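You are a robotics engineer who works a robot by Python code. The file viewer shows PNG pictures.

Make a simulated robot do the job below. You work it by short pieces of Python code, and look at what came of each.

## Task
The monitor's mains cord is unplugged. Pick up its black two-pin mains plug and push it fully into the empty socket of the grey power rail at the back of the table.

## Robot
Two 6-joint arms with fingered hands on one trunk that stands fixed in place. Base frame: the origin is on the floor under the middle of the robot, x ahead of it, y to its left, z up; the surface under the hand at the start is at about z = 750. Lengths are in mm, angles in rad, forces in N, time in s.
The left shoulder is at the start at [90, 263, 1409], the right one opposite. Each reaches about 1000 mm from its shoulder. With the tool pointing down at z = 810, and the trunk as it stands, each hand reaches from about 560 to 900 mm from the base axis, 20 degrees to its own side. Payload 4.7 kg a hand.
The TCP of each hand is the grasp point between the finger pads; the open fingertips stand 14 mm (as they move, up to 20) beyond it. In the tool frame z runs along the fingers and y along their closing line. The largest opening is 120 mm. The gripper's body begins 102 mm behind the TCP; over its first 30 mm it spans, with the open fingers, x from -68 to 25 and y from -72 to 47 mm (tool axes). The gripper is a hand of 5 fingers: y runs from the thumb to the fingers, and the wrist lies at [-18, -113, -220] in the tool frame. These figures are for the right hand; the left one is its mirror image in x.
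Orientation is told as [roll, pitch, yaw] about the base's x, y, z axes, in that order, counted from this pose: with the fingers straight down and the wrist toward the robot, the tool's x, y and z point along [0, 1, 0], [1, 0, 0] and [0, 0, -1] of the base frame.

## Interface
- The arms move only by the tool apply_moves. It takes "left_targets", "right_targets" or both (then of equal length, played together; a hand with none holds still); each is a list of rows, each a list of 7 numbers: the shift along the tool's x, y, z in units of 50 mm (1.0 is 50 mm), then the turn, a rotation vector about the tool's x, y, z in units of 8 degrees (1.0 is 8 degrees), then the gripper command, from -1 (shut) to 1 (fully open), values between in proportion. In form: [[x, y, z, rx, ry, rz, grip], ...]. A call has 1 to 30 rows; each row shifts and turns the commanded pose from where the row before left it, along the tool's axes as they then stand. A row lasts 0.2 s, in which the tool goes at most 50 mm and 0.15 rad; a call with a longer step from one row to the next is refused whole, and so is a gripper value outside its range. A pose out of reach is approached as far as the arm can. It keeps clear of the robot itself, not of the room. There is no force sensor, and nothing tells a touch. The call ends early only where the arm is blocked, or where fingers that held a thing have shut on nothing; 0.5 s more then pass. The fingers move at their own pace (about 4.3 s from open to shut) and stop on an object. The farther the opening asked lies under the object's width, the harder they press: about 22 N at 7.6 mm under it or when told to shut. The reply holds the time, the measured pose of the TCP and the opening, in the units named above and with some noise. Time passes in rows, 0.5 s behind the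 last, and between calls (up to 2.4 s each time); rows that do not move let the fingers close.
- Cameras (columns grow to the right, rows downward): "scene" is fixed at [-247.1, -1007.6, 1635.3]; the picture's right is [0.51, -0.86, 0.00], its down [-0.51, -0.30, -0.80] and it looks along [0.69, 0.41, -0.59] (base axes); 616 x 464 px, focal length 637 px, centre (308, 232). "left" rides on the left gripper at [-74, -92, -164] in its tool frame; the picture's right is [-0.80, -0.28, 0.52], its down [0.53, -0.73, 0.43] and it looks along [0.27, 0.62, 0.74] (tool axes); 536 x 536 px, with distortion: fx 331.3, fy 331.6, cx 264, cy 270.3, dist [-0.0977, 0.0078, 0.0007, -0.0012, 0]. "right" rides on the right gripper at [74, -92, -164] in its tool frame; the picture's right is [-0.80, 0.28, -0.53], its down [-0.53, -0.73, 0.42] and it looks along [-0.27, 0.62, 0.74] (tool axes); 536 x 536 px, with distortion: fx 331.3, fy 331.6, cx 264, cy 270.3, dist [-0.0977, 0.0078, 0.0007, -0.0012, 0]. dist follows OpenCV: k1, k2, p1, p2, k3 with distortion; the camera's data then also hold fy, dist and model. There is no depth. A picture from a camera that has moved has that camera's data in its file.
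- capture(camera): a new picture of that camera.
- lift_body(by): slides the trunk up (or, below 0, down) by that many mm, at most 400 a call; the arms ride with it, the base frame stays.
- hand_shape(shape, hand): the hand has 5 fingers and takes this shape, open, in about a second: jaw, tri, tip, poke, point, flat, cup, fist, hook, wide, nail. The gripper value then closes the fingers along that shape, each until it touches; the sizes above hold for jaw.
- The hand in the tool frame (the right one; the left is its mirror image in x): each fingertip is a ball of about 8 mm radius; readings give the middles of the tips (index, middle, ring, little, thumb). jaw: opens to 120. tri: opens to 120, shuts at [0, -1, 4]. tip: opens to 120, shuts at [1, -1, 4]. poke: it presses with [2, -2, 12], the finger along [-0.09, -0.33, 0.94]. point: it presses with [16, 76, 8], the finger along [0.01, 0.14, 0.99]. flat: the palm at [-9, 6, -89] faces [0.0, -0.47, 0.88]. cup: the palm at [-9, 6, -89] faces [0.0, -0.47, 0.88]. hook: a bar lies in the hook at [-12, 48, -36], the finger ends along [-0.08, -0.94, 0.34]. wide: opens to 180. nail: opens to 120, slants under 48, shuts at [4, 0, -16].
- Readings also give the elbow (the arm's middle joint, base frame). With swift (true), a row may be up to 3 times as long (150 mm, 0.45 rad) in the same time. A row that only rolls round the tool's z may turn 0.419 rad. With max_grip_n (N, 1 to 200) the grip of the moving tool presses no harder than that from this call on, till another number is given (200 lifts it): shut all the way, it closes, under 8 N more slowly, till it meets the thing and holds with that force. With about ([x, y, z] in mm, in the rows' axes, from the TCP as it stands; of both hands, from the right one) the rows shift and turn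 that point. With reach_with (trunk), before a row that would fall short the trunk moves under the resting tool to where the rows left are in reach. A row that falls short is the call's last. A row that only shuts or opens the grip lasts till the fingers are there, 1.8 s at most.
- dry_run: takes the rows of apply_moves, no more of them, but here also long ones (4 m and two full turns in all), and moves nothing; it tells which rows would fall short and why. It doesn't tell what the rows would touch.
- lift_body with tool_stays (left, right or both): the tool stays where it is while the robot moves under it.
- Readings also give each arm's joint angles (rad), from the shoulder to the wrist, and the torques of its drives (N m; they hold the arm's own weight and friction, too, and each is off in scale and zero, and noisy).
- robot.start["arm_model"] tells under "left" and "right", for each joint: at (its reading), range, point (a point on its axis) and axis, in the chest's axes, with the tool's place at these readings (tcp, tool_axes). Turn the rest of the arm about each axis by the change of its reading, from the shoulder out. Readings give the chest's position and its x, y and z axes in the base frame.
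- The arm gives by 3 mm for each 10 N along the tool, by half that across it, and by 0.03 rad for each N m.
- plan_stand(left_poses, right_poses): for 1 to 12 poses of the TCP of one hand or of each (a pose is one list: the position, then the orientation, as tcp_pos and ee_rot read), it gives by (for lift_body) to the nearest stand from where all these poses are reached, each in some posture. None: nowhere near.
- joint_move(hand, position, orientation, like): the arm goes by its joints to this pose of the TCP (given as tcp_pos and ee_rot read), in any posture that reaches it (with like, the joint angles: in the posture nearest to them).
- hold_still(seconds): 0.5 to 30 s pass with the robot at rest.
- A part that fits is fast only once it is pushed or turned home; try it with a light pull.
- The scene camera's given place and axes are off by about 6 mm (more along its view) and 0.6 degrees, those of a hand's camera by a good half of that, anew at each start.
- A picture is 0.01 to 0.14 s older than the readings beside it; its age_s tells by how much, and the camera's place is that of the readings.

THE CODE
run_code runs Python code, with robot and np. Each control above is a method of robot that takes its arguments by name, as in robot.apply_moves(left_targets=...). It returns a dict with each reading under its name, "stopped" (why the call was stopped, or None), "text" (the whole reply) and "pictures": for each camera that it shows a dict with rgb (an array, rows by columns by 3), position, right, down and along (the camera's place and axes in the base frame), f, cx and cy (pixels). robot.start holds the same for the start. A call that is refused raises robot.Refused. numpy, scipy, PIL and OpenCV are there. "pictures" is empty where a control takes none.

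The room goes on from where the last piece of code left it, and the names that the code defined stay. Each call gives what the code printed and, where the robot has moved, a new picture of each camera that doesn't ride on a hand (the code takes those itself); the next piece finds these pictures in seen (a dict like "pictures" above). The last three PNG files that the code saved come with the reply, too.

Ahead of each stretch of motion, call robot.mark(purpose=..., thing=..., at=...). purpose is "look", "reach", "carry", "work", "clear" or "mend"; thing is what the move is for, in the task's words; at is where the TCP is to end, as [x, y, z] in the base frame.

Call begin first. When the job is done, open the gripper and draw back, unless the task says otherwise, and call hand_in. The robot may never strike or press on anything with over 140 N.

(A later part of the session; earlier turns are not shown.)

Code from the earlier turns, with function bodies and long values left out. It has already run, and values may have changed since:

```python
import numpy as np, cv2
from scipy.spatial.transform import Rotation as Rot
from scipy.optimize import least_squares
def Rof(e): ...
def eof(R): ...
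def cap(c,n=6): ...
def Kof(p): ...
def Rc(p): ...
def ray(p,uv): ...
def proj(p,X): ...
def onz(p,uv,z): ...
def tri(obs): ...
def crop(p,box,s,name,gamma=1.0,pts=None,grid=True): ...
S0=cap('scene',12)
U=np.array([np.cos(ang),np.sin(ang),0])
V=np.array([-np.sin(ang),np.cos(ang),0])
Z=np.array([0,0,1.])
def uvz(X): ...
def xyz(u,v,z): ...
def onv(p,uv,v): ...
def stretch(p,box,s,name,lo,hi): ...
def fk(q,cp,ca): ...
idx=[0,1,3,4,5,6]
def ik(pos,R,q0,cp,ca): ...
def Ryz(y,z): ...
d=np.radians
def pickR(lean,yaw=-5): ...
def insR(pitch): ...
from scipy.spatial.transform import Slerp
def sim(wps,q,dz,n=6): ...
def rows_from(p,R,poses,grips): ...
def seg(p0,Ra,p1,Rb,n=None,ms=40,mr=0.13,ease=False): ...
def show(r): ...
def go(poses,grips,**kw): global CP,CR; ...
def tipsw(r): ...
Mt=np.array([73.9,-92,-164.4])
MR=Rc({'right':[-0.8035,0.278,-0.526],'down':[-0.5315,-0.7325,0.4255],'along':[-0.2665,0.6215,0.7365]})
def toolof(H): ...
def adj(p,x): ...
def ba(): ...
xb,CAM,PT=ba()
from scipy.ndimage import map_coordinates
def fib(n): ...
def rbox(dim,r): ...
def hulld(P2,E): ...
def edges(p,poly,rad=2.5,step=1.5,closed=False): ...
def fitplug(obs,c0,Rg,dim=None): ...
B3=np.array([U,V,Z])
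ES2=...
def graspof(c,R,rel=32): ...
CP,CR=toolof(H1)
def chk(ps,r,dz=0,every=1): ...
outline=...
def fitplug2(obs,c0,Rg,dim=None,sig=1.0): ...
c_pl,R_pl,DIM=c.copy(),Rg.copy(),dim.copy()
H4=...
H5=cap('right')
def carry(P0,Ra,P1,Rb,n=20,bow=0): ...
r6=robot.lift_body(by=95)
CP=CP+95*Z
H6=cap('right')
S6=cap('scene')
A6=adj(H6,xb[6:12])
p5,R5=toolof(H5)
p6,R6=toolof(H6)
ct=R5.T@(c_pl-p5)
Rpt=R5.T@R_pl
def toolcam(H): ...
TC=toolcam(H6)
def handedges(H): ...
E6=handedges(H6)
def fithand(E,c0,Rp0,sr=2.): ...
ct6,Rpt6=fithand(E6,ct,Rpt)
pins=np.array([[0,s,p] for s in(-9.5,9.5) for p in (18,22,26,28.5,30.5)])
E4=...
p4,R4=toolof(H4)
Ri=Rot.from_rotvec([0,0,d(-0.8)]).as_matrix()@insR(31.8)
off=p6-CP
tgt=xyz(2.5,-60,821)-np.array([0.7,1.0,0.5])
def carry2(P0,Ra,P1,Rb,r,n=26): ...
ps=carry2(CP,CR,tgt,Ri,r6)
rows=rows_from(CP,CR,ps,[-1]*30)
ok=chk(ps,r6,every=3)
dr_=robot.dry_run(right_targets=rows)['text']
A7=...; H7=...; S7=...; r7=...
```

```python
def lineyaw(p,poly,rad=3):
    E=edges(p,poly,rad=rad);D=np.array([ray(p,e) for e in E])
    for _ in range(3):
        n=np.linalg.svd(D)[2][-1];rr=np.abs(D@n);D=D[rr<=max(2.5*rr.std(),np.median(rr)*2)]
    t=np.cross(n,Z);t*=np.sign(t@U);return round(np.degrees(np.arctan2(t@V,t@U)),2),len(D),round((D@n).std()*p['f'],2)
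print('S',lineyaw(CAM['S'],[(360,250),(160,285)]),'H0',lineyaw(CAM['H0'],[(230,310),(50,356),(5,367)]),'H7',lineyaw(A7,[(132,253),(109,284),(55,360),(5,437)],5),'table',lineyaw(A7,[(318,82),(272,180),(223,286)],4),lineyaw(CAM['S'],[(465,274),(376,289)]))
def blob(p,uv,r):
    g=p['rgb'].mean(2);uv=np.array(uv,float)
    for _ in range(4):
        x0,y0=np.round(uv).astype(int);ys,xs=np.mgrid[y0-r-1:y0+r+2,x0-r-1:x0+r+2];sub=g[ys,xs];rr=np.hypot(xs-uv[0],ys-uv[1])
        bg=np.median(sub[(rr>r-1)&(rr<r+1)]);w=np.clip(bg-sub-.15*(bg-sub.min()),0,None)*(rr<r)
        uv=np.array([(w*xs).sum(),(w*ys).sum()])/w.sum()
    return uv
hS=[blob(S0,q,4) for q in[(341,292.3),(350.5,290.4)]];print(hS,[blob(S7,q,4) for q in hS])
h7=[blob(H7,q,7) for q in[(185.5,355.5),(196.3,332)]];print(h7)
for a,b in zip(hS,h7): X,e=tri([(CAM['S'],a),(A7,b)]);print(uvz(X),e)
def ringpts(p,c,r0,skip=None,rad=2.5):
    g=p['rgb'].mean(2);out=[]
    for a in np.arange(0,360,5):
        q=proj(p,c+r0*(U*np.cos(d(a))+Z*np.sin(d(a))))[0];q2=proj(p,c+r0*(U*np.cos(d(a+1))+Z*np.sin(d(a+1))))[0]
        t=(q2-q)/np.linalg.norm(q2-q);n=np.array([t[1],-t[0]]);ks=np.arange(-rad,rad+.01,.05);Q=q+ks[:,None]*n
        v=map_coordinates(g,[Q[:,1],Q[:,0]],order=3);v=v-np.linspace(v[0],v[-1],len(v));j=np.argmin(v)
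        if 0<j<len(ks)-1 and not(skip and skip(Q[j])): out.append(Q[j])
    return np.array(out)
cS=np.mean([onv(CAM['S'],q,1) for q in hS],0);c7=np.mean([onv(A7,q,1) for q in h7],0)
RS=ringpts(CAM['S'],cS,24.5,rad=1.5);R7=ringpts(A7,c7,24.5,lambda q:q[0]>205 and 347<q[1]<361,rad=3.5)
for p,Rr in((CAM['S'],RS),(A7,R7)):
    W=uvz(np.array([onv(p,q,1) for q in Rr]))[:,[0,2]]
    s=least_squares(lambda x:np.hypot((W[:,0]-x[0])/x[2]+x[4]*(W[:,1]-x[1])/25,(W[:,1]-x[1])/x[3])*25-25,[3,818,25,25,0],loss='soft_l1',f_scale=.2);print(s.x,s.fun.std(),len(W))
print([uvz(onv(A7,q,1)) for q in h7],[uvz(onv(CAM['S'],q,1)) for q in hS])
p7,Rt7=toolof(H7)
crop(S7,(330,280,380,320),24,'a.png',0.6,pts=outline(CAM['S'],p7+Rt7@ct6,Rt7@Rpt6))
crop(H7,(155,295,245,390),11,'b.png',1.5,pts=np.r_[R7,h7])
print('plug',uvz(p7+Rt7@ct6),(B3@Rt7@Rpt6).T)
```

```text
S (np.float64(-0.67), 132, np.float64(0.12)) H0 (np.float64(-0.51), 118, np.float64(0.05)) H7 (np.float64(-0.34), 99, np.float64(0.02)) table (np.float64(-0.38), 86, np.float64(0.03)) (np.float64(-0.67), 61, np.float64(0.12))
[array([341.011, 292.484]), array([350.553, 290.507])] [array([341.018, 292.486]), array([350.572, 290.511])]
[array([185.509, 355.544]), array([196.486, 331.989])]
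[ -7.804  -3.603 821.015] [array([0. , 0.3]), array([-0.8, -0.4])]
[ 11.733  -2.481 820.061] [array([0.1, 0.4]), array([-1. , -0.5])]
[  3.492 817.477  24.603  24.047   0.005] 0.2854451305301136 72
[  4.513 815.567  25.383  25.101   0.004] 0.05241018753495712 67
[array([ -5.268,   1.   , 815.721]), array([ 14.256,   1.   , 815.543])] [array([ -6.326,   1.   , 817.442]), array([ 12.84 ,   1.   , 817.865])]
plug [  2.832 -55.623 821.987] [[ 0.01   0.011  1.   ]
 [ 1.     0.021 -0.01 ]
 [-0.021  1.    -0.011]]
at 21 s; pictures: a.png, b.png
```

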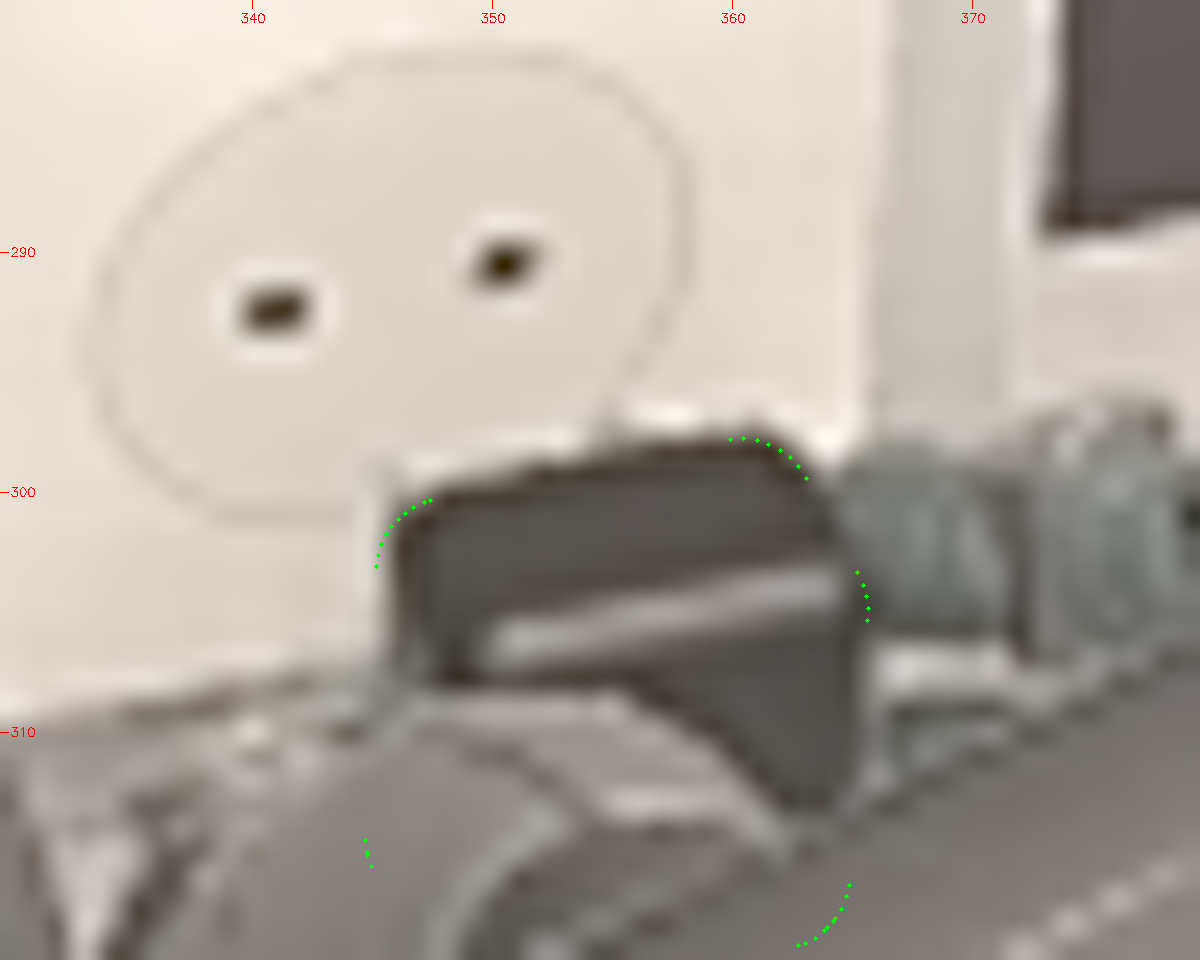

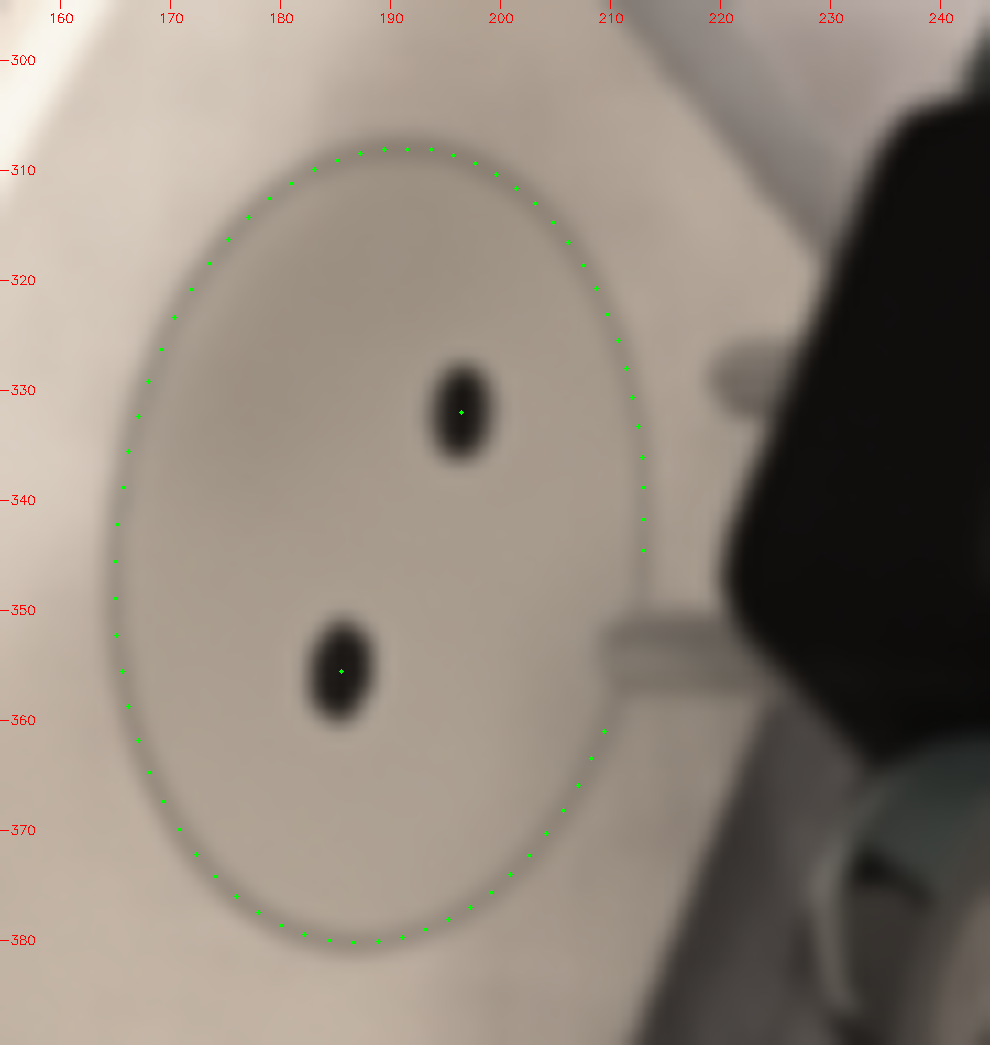

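```python
RAIL=Rot.from_rotvec([0,0,d(-.45)]).as_matrix();U2,V2=RAIL@U,RAIL@V;RSK=np.array([Z,U2,V2]).T
# edge bias of scene from the twin plug and the lying plug
def f(x): return hulld(proj(CAM['S'],rbox(DIM[:3],DIM[3])@RSK.T+xyz(x[0],-11,x[1])),ES2)-x[2]
s=least_squares(f,[-137,818,0],loss='soft_l1',f_scale=.3);print('twin',s.x,s.fun.std())
def pinedges(H):
    a=np.r_[edges(H,[(221,357.3),(213,357.2)],rad=2,step=1),edges(H,[(212,356.7),(209.3,354.8),(209.3,353),(212,351)],rad=2,step=1),edges(H,[(213,350.7),(218.5,350.7)],rad=2,step=1)]
    b=np.r_[edges(H,[(223,332),(221,331.6),(219.2,329.6),(219.2,328),(221.5,326),(225.5,325.7)],rad=2,step=1)]
    return a,b
def capfit(E):
    def f(x):
        dx=np.minimum(E[:,0]-x[0],0);return np.hypot(dx,E[:,1]-x[1])-x[2]
    return least_squares(f,[E[:,0].min()+3,E[:,1].mean(),3],loss='soft_l1',f_scale=.2).x
for H in (H6,H7): print([capfit(E) for E in pinedges(H)])
E7=handedges(H7)
ES7=np.r_[edges(S7,[(345.8,306.5),(345.7,301.5),(347,300),(360.5,297.4),(363,299)],rad=1.5,step=.7),edges(S7,[(365.5,306.3),(365.3,312)],rad=1.5,step=.7)]
def joint(A,H,holes,ring,Eh,pinc,ESx,tips,sb=-.25,verbose=True):
    pt,Rt=toolof(H);tips=np.array(tips)
    def un(x):
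        return x[:3],x[3:6],x[6:9],Rpt@Rot.from_rotvec(x[9:12]).as_matrix(),x[12],x[13],x[14],x[15]
    def ringres(p,c,Q,r):
        D=np.array([ray(p,q) for q in Q]);return D
    DS=np.array([ray(CAM['S'],q) for q in RS]);DH=np.array([ray(A,q) for q in ring])
    def rr(o,D,c,r):
        X=o+D*(((c-o)@V2)/(D@V2))[:,None];return np.linalg.norm(X-c,axis=1)-r
    def f(x):
        cs,o,cpl,Rp,rad,hb,sbb,pl=un(x);Hs=np.array([cs-9.5*U2,cs+9.5*U2])
        B=rbox(DIM[:3],DIM[3])@Rp.T+cpl;Pn=np.array([[0,-9.5,pl],[0,9.5,pl]])@Rp.T+cpl
        sp=(tips-cpl)@Rp[:,1]
        return np.r_[((proj(CAM['S'],Hs)-hS)/.15).ravel(),((proj(A,Hs-o)-holes)/.1).ravel(),rr(CAM['S']['position'],DS,cs,rad)/1.,rr(A['position']+o,DH,cs,rad)/.4,o/1.5,
          (hulld(proj(TC,B),Eh)-hb)/.6,hb/.15,((proj(TC,Pn)-pinc)/[.3,.15]).ravel(),(pl-28.1)/.7,
          (hulld(proj(CAM['S'],B@Rt.T+pt+o),ESx)-sbb)/.5,(sbb-sb)/.15,x[9:12]/d(1.5),(sp[0]-sp[1])/.4,(((sp[0]+sp[1])/2+sp[4])/2+.3)/1.2]
    s=least_squares(f,np.r_[xyz(2,-3,820),0,0,0,ct6,0,0,0,24.6,0,sb,28.1],loss='soft_l1',x_scale='jac')
    def out(x):
        cs,o,cpl,Rp,rad,hb,sbb,pl=un(x);tip=pt+o+Rt@(cpl+Rp[:,2]*(pl+2.4));return np.array([U2,V2,Z])@(tip-cs)
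    C=np.linalg.inv(s.jac.T@s.jac);J=np.array([(out(s.x+1e-4*e)-out(s.x))/1e-4 for e in np.eye(len(s.x))]).T
    cs,o,cpl,Rp,rad,hb,sbb,pl=un(s.x)
    rv=np.array([U2,V2,Z])@Rot.from_matrix(Rt@Rp@RSK.T).as_rotvec()
    print('cost',round(s.cost,1),len(s.fun),'sock',uvz(cs),'o',B3@o,'plug',cpl,np.degrees(s.x[9:12]),'rest',s.x[12:],'\n tip-socket uvz',out(s.x),'+-',np.sqrt(np.diag(J@C@J.T)),'rot uvz',np.degrees(rv))
    return out(s.x),rv,cpl,Rp
pc7=np.array([capfit(E)[:2] for E in pinedges(H7)]);pc6=np.array([capfit(E)[:2] for E in pinedges(H6)])
e7,rv7,ct7,Rpt7=joint(A7,H7,np.array(h7),R7,E7,pc7,ES7,r7['right_fingertips'])
_=joint(A7,H7,np.array(h7),R7,E6,pc6,ES7,r7['right_fingertips'])
crop(H7,(200,295,295,375),12,'a.png',0.8,pts=np.concatenate([E7,*pinedges(H7)]))
```

```text
twin [-137.368  818.993    0.   ] 0.2302977020099725
[array([212.376, 354.208,   3.065]), array([221.636, 328.588,   2.248])]
[array([212.445, 353.965,   3.753]), array([222.741, 329.035,   3.55 ])]
cost 17.9 284 sock [  1.967  -3.073 821.346] o [0.468 1.11  0.717] plug [ 1.992 -0.134  3.428] [ 0.932 -0.418  0.529] rest [24.358 -0.02  -0.134 28.243] 
 tip-socket uvz [  1.457 -20.9     1.663] +- [0.476 0.798 0.798] rot uvz [-0.171  0.874  1.189]
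cost 27.6 282 sock [  1.792  -3.745 822.033] o [0.625 0.994 0.877] plug [ 1.683 -0.269  3.945] [ 0.2   -0.172 -0.979] rest [24.282  0.039 -0.099 28.68 ] 
 tip-socket uvz [  2.039 -19.62    0.728] +- [0.5   0.861 0.846] rot uvz [ 0.076 -0.632  0.453]
at 21 s; pictures: a.png
```

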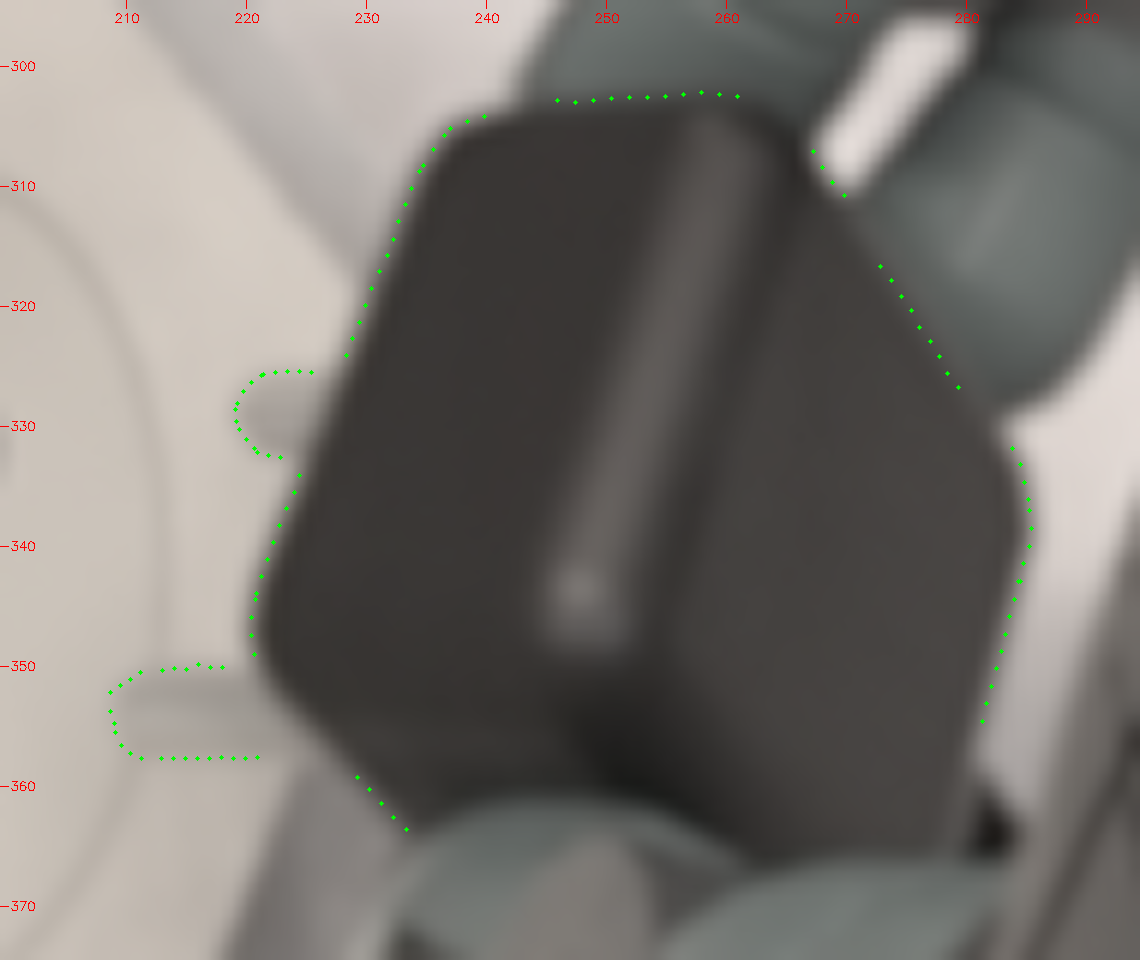

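```python
B2=np.array([U2,V2,Z])
tipT=ct7+Rpt7[:,2]*30.5
def shifted(duvz,rot=(0,0,0)):
    Rn=Rot.from_rotvec(B2.T@np.radians(rot)).as_matrix()@CR
    return CP+CR@tipT+B2.T@np.array(duvz,float)-Rn@tipT,Rn
robot.mark(purpose='carry',thing='black two-pin mains plug',at=[float(x) for x in p7+B2.T@np.array([-1.5,15.5,-1.5])])
r8=go(seg(CP,CR,*shifted([-1.5,15.5,-1.5],[0,-.5,-.9]),n=4,ease=True),-1)
H8=cap('right',10);H8['r']=r8;S8=cap('scene',10);A8=adj(H8,xb[6:12]);print(uvz(toolof(H8)[0]))
crop(H8,(170,290,300,390),10,'a.png',1.0)
crop(S8,(325,275,375,315),24,'b.png',0.6)
```

```text
t 22.6 stopped None | uvz [  0.5 -44.  820.6] cmd [  0.8 -45.7 819. ] rot err deg [ 0.07 -0.17 -0.06] w 30.6
 q [-0.052, 0.702, 0.0, 0.916, 2.503, -0.476, -0.705] tau [9.78, 19.8, 1.2, 5.57, 0.56, -0.42, -0.42] elb [-390. -290. 1108.] chest [4.9, -3.6, 1433.7]
 tips [[10.5, 24.8, 5.3], [-11.0, 24.9, 3.6], [-31.0, -5.1, -77.6], [-43.7, -7.5, -83.4], [0.9, -23.7, 2.8]]
[  1.094 -43.426 819.675]
at 23 s; pictures: scene, a.png, b.png
```

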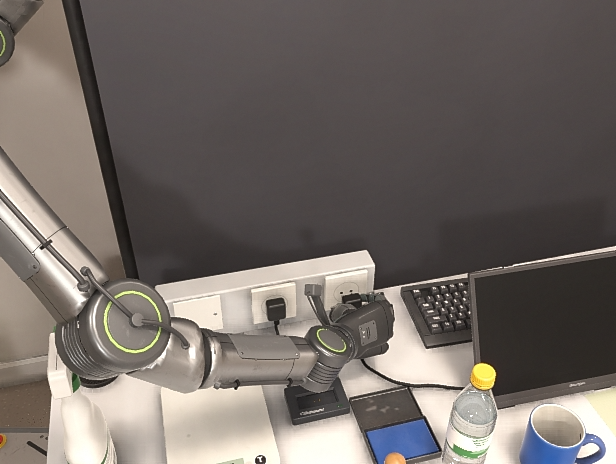

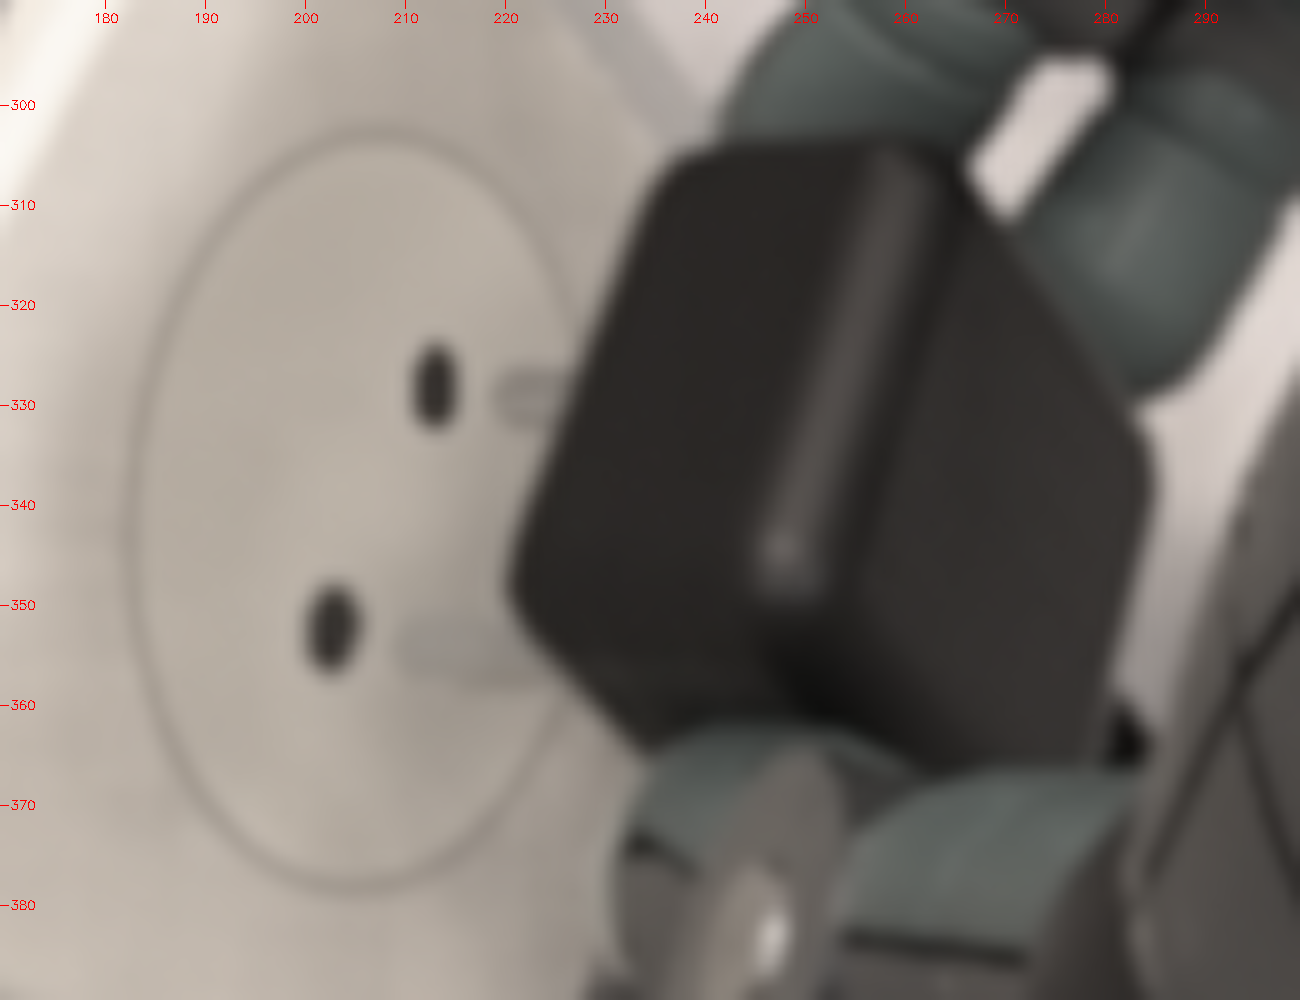

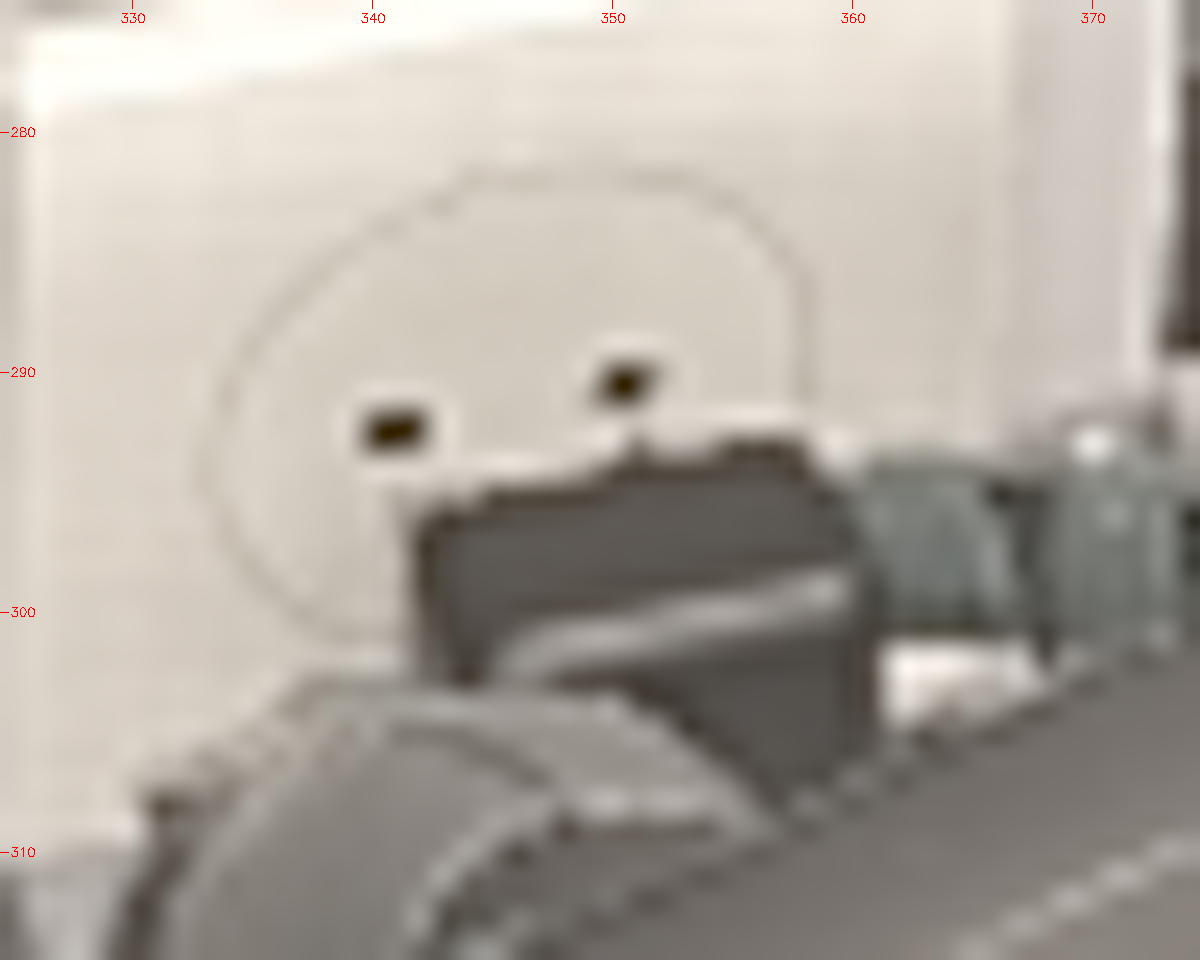

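```python
h8=np.array([blob(H8,q,6) for q in[(202.7,352.3),(213,328)]]);print(h8)
c8=np.mean([onv(A8,q,-3.5) for q in h8],0)
R8=ringpts(A8,c8,24.5,lambda q:q[0]>222 and 312<q[1]<365,rad=3)
E8=handedges(H8)
ES8=np.r_[edges(S8,[(341.6,301.5),(341.6,297),(343,295.6),(357,292.6),(359,294)],rad=1.5,step=.7),edges(S8,[(361,301.5),(361,305)],rad=1.5,step=.7)]
pe=pinedges(H8);print([capfit(E) for E in pe])
pc8=np.array([capfit(E)[:2] for E in pe])
e8,rv8,ct8,Rpt8=joint(A8,H8,h8,R8,E8,pc8,ES8,r8['right_fingertips'],sb=-.1)
_=joint(A7,H7,np.array(h7),R7,E7,pc7,ES7,r7['right_fingertips'],sb=-.1)
q=dict(H8);q['rgb']=np.clip((H8['rgb']-100)/100,0,1)*255
crop(q,(175,295,240,385),12,'a.png',1,pts=np.concatenate([R8,h8,*pe]))
```

```text
[[202.876 352.441]
 [213.125 328.299]]
[array([212.418, 354.608,   3.759]), array([221.701, 329.427,   3.11 ])]
cost 20.6 262 sock [  2.114  -2.638 820.981] o [0.88  1.543 0.374] plug [ 2.095 -0.614  3.22 ] [ 1.176 -0.156 -0.268] rest [24.445 -0.021 -0.04  28.309] 
 tip-socket uvz [-0.566 -4.685 -0.957] +- [0.497 0.757 0.79 ] rot uvz [-0.176 -0.627  0.36 ]
cost 17.6 284 sock [  1.985  -3.017 821.274] o [0.467 1.136 0.672] plug [ 1.962 -0.101  3.494] [ 0.936 -0.402  0.531] rest [24.362 -0.007 -0.099 28.249] 
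 tip-socket uvz [  1.471 -20.884   1.637] +- [0.474 0.796 0.796] rot uvz [-0.155  0.876  1.194]
at 23 s; pictures: a.png
```

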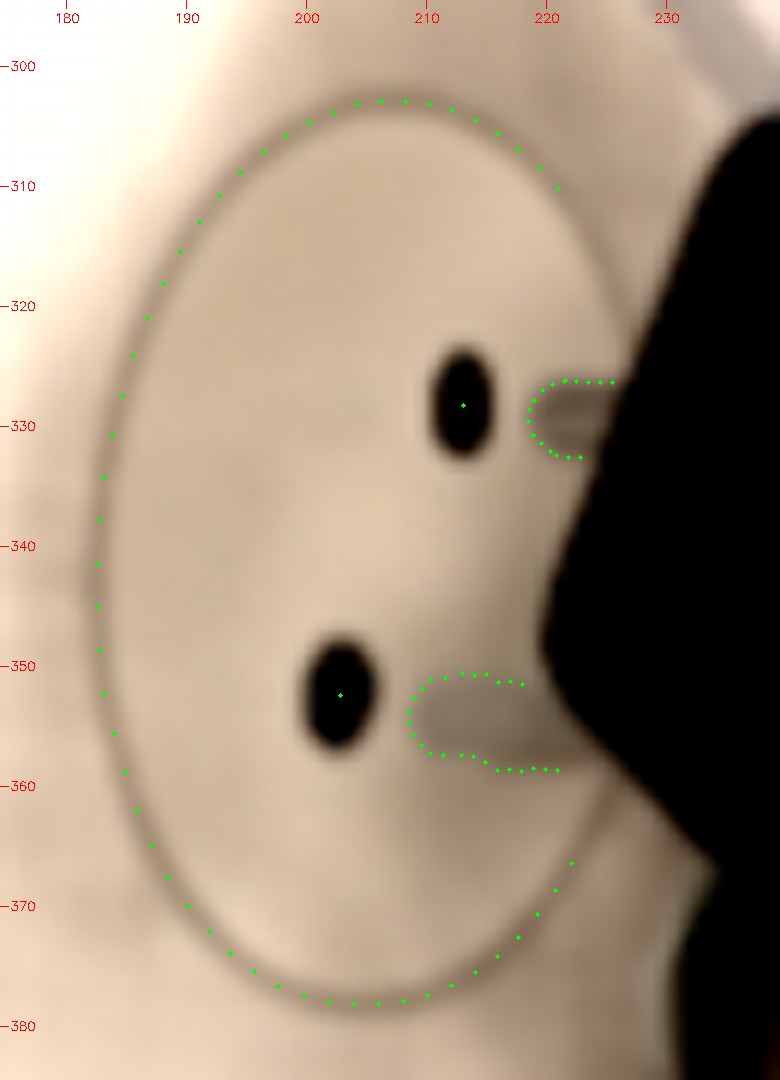

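```python
p8,_=toolof(H8)
robot.mark(purpose='work',thing='push the plug into the empty socket',at=[float(x) for x in p8+24*V2])
rot=[0,.35,-.2]
ps=[shifted([.5,1.5,.7],rot),shifted([.5,3.5,.7],rot),shifted([.5,5.5,.7],rot),shifted([.5,7.5,.7],rot),shifted([.5,9,.7],rot)]
r9=go(ps,-1)
def look(r,ref=None):
    H=cap('right',8);H['r']=r;S=cap('scene',8);print('cam tcp',uvz(toolof(H)[0]))
    crop(H,(170,290,300,390),10,'a.png',0.8,pts=outline(TC,ct8,Rpt8))
    crop(S,(320,270,380,315),20,'b.png',0.6);return H,S
H9,S9=look(r9)
```

```text
t 24.2 stopped None | uvz [  1.8 -34.7 821.8] cmd [  1.2 -36.7 819.7] rot err deg [ 0.05 -0.16 -0.46] w 30.6
 q [-0.045, 0.693, 0.0, 0.93, 2.473, -0.459, -0.681] tau [10.74, 19.89, 1.05, 6.33, 0.74, -0.63, -0.37] elb [-389. -286. 1102.] chest [5.1, -3.7, 1433.6]
 tips [[10.5, 24.8, 5.3], [-11.0, 24.9, 3.6], [-31.0, -5.1, -77.6], [-43.7, -7.5, -83.4], [-0.5, -24.7, 3.2]]
cam tcp [  1.833 -33.748 819.889]
at 24 s; pictures: scene, a.png, b.png
```

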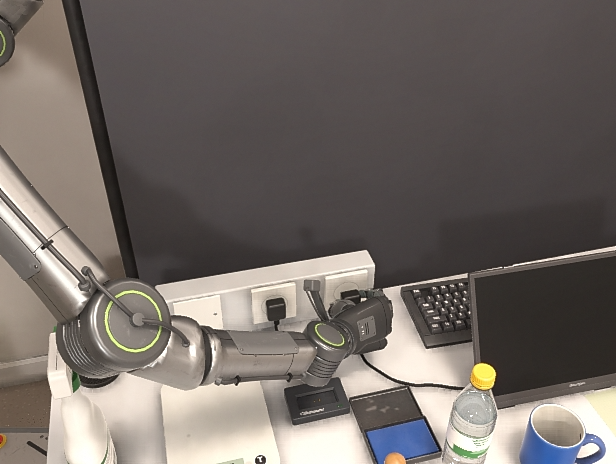

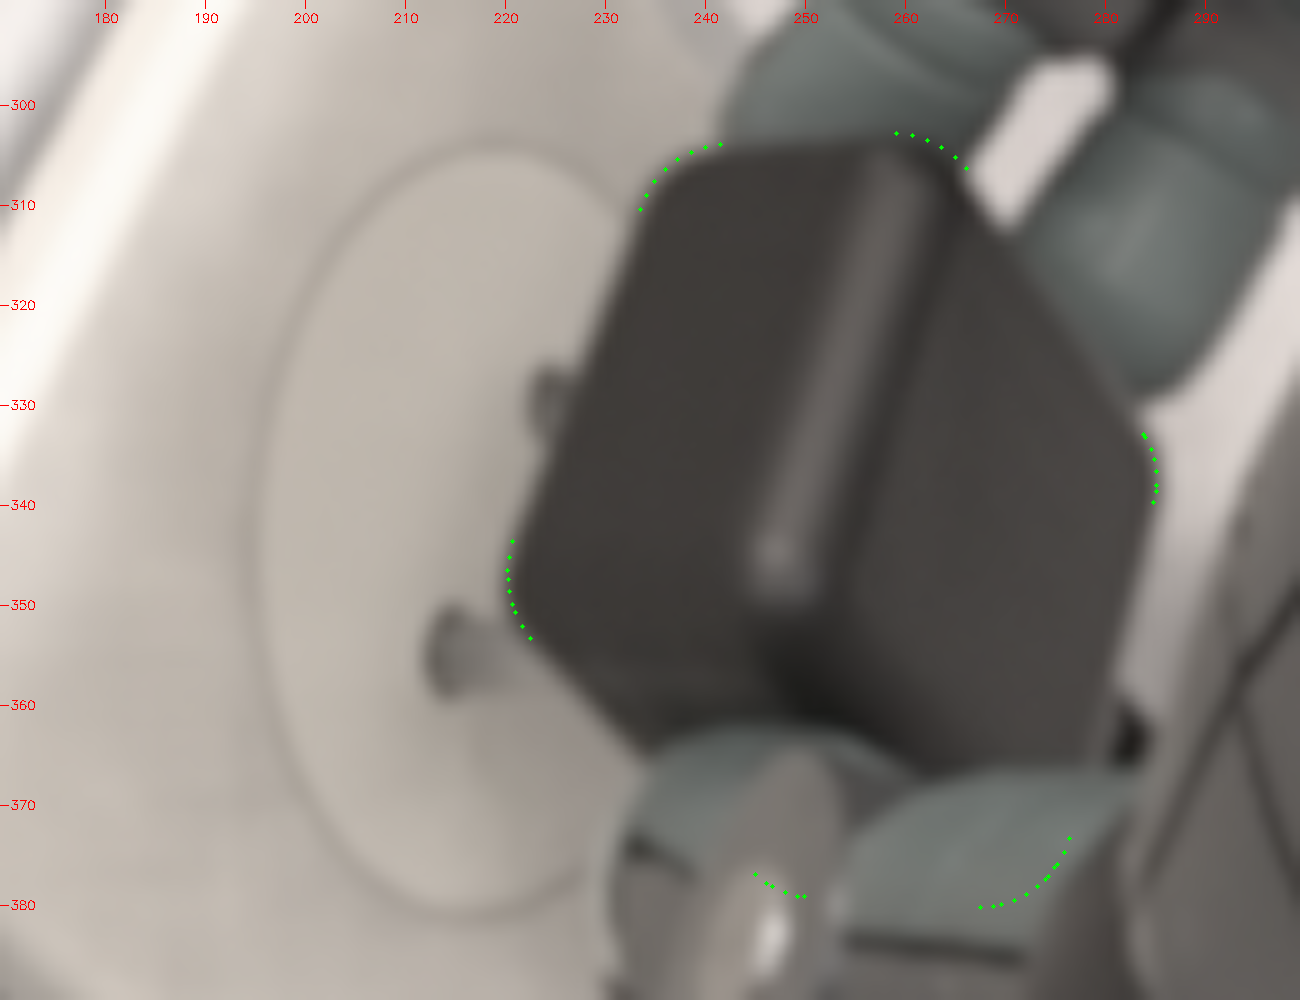

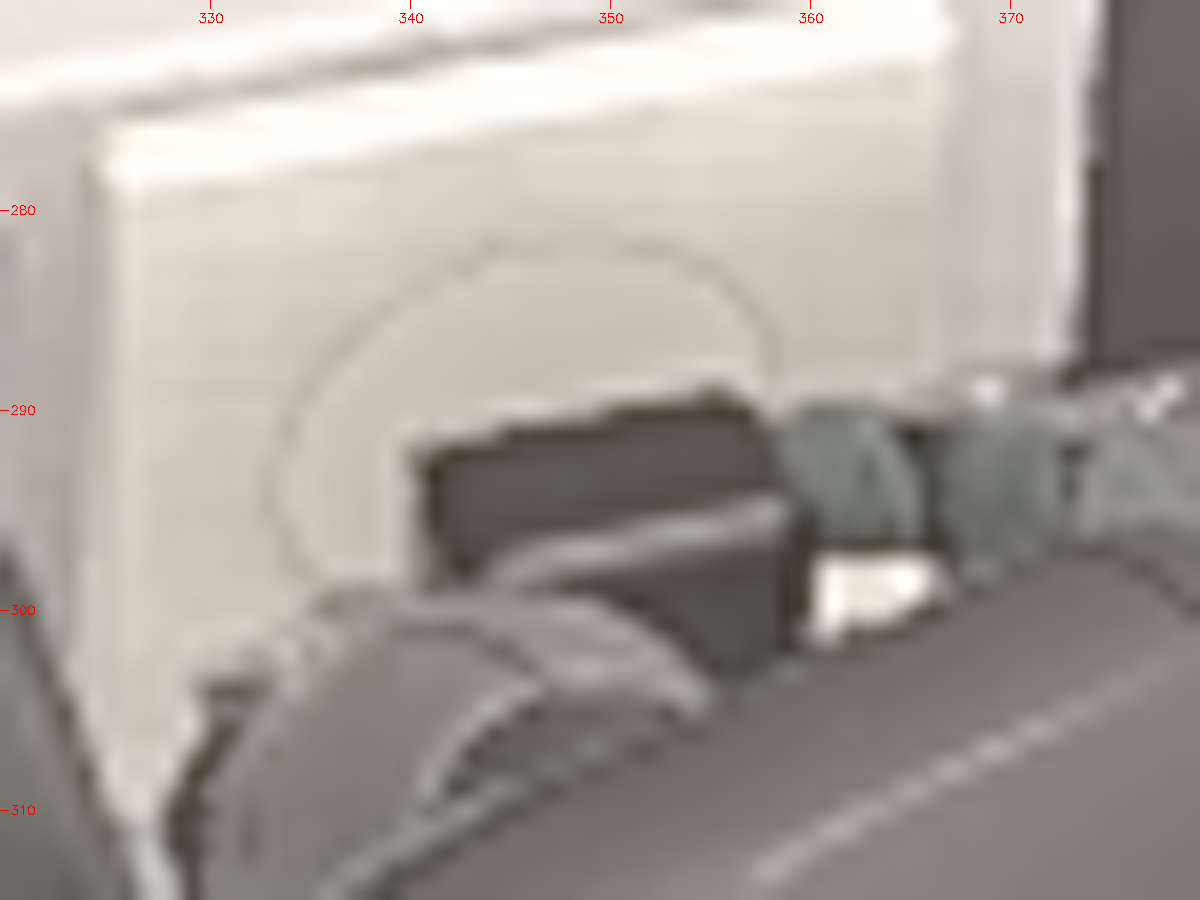

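```python
ps=[shifted([0,v,0]) for v in (2,4.5,7,9.5,12,14,15.5,16.5)]
r10=go(ps,-1)
H10,S10=look(r10)
```

```text
t 26.0 stopped None | uvz [  2.1 -24.3 820.9] cmd [  1.4 -20.2 819.7] rot err deg [-0.06 -0.39  0.22] w 30.7
 q [-0.042, 0.684, 0.0, 0.955, 2.416, -0.426, -0.625] tau [17.08, 15.77, 1.06, 9.44, 0.77, -1.74, -0.34] elb [-392. -283. 1104.] chest [3.1, -5.9, 1433.6]
 tips [[11.1, 24.0, 4.2], [-11.5, 23.7, 4.0], [-31.0, -5.1, -77.6], [-43.7, -7.5, -83.4], [-0.5, -24.7, 3.2]]
cam tcp [  0.635 -24.805 819.784]
at 26 s; pictures: scene, a.png, b.png
```

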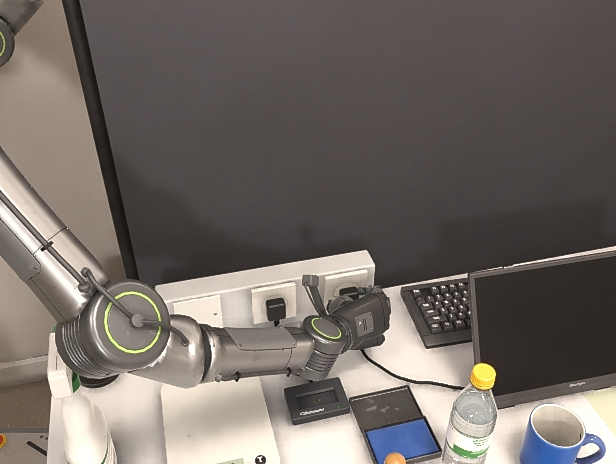

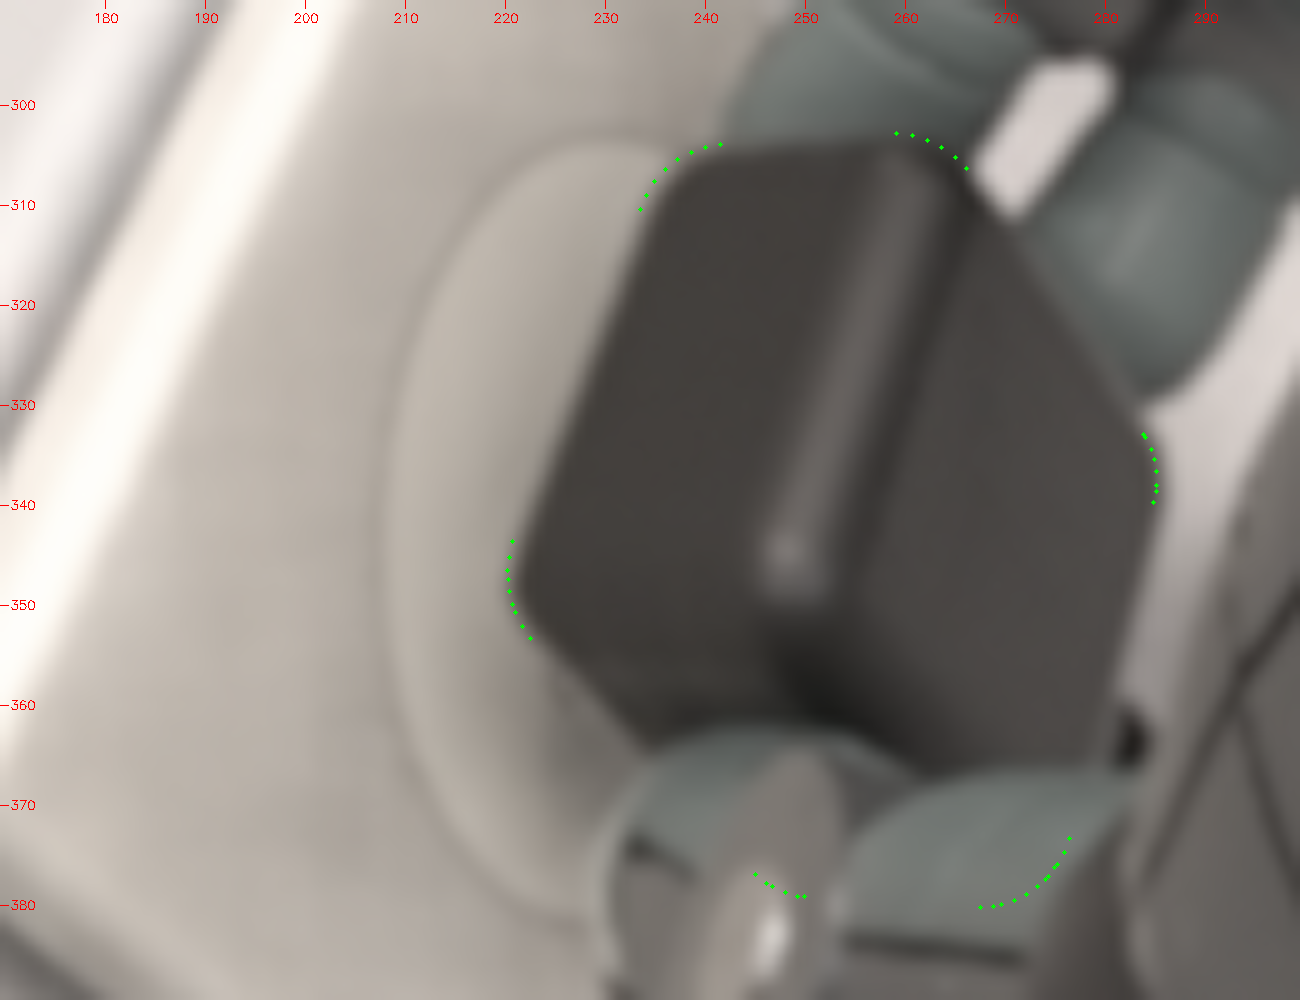

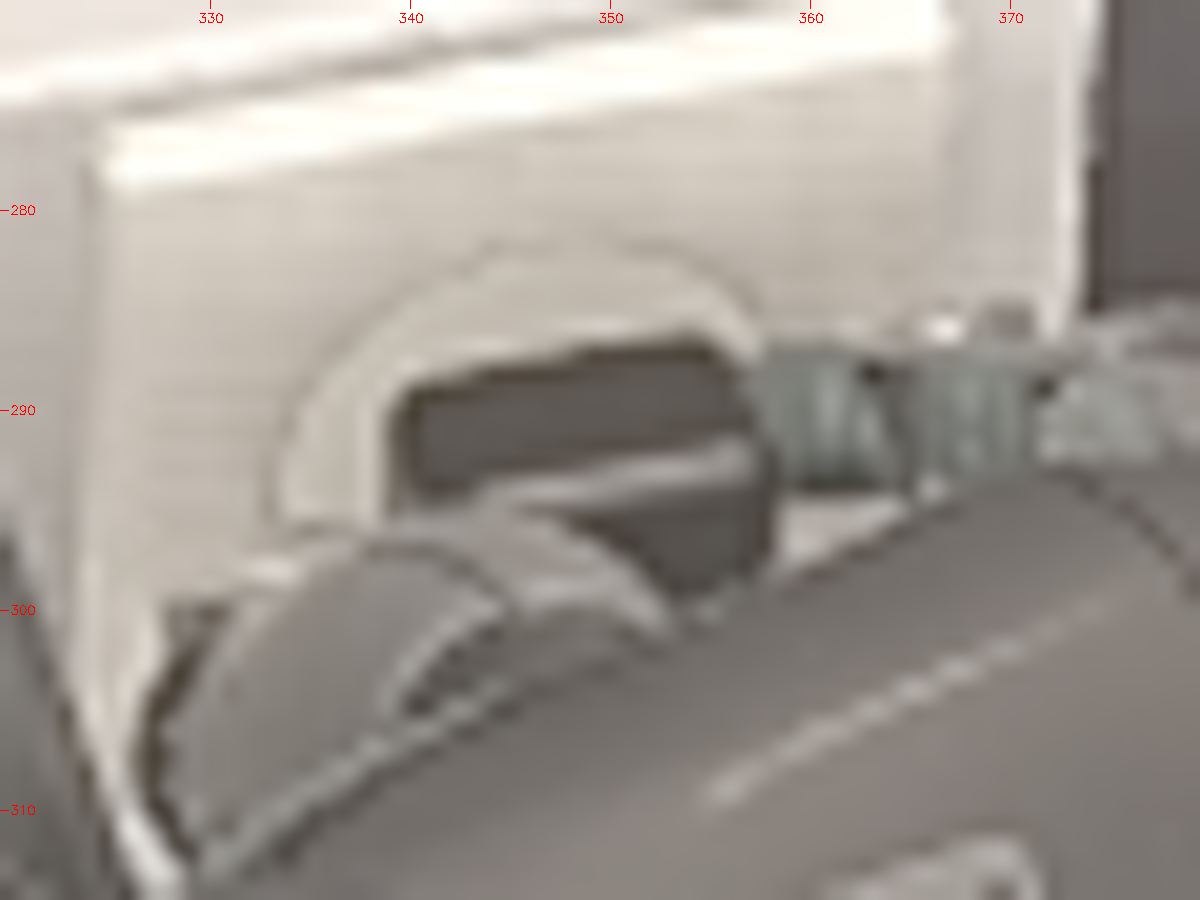

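```python
def force(r,refs):
    q=np.array(r['right_joint angles']);c=np.array(r['chest position']);J=[]
    for i in idx:
        e=np.zeros(7);e[i]=1e-4;J.append((fk(q+e,c,r['chest axes'])[0]-fk(q,c,r['chest axes'])[0])/1e-4/1000)
    t=(np.array(r['right_joint torques'])-np.mean([x['right_joint torques'] for x in refs],0))[idx];w=np.array([1,1,1.5,4,4,4])
    return B2@np.linalg.lstsq(np.array(J)*w[:,None],t*w,rcond=None)[0]
def gap(H,S):
    A=adj(H,xb[6:12]);pt,Rt=toolof(H);c=xyz(1.3,-4.2,820.6)
    P2=outline(TC,ct8,Rpt8)
    for it in range(3):
        Q=ringpts(A,c,24.4,lambda q:hulld(P2,q[None])[0]<3.5 or (q[0]>225 and q[1]>350) or q[0]>238,rad=3 if it==0 else 2)
        D=np.array([ray(A,q) for q in Q])
        def f(x):
            X=A['position']+D*(((x-A['position'])@V2)/(D@V2))[:,None];return np.r_[(np.linalg.norm(X-x,axis=1)-24.42)/.3,(x[2]-820.6)/.7]
        c=least_squares(f,c,loss='soft_l1').x
    cpl,Rp=fithand(handedges(H),ct8,Rpt8)
    e=B2@(pt+Rt@(cpl+Rp[:,2]*DIM[2]/2)-c);dr=B2@ray(A,(232,342))
    print('face-socket',e,'with z forced to 0:',e-dr*e[2]/dr[2])
def sgap(S,cs,top):
    E=edges(S,top,rad=2.5,step=.5)
    s=least_squares(lambda x:hulld(proj(CAM['S'],rbox(DIM[:3],DIM[3])@RSK.T+cs-V2*(DIM[2]/2+x[0])),E),[1.],loss='soft_l1',f_scale=.3);return s.x[0]
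gap(H10,S10);print('force',force(r9,[r7,r8]),force(r10,[r7,r8]))
SK=xyz(2.05,-2.8,821.1)
print('scene gap',sgap(S10,SK,[(342,288.3),(353,286.3)]))
# twin: ring centre on the same plane
c0=SK-139.5*U2
for it in range(2):
    Q=ringpts(CAM['S'],c0,24.4,lambda q:(263.5<q[0]<286.5 and q[1]>296),rad=1.5);D=np.array([ray(CAM['S'],q) for q in Q]);o=CAM['S']['position']
    X=o+D*(((SK-o)@V2)/(D@V2))[:,None]
    x=least_squares(lambda x:np.linalg.norm(X-(c0+x[0]*U2+x[1]*Z),axis=1)-24.4,[0.1,0.1],loss='soft_l1',f_scale=.3).x;c0=c0+x[0]*U2+x[1]*Z
SK2=c0;print(uvz(c0),len(Q),'twin gap',sgap(S0,c0,[(269,298.8),(280,297)]))
```

```text
dc [-0.709  0.316  0.459] drot [ 0.262 -1.021  0.938] rms 0.34903292055045454
face-socket [ 1.309 -4.626 -2.456] with z forced to 0: [-0.214 -6.559  0.   ]
force [0.49  1.554 0.438] [ 2.483 12.106 -1.996]
scene gap 5.787401103504034
[-138.005   -1.7    821.394] 31 twin gap 0.17225246036537142
at 26 s; pictures: none, as the robot has not moved
```

```python
ps=[shifted([0,v,0]) for v in (2,4,6,8,10)]
r11=go(ps,-1)
H11,S11=look(r11)
gap(H11,S11);print('force',force(r11,[r7,r8]));print('scene gap',sgap(S11,SK,[(341,287),(352,285)]))
```

```text
t 27.7 stopped None | uvz [  0.4 -20.4 820.2] cmd [  1.4 -10.2 819.7] rot err deg [-0.18 -0.56  0.36] w 33.3
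 q [-0.04, 0.679, 0.0, 0.965, 2.388, -0.41, -0.602] tau [21.73, 10.63, 1.02, 12.94, 0.81, -3.34, -0.41] elb [-391. -283. 1102.] chest [2.2, -6.4, 1434.9]
 tips [[9.8, 23.5, 3.9], [-10.5, 24.5, 4.7], [-31.0, -5.1, -77.6], [-43.7, -7.5, -83.4], [-1.1, -22.5, 3.0]]
cam tcp [  1.937 -19.399 821.423]
Traceback (most recent call last):
  File "code30", line 5, in <module>
    gap(H11,S11);print('force',force(r11,[r7,r8]));print('scene gap',sgap(S11,SK,[(341,287),(352,285)]))
    ~~~^^^^^^^^^
  File "code29", line 17, in gap
    cpl,Rp=fithand(handedges(H),ct8,Rpt8)
                   ~~~~~~~~~^^^
  File "code21", line 6, in handedges
    return np.r_[edges(H,[(233,364),(228,359)],rad=2),edges(H,[(220.6,349),(221,344),(224.3,334)],rad=2),edges(H,[(228,324),(234.5,308),(237,305),(241,304)],rad=2),edges(H,[(246,304),(262,303.7)],rad=2),
           ~~~~~^^^^^^^^^^^^^^^^^^^^^^^^^^^^^^^^^^^^^^^^^^^^^^^^^^^^^^^^^^^^^^^^^^^^^^^^^^^^^^^^^^^^^^^^^^^^^^^^^^^^^^^^^^^^^^^^^^^^^^^^^^^^^^^^^^^^^^^^^^^^^^^^^^^^^^^^^^^^^^^^^^^^^^^^^^^^^^^^^^^^^^^^^^^
ValueError: all the input arrays must have same number of dimensions, but the array at index 0 has 1 dimension(s) and the array at index 2 has 2 dimension(s)
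at 28 s; pictures: scene, a.png, b.png
```

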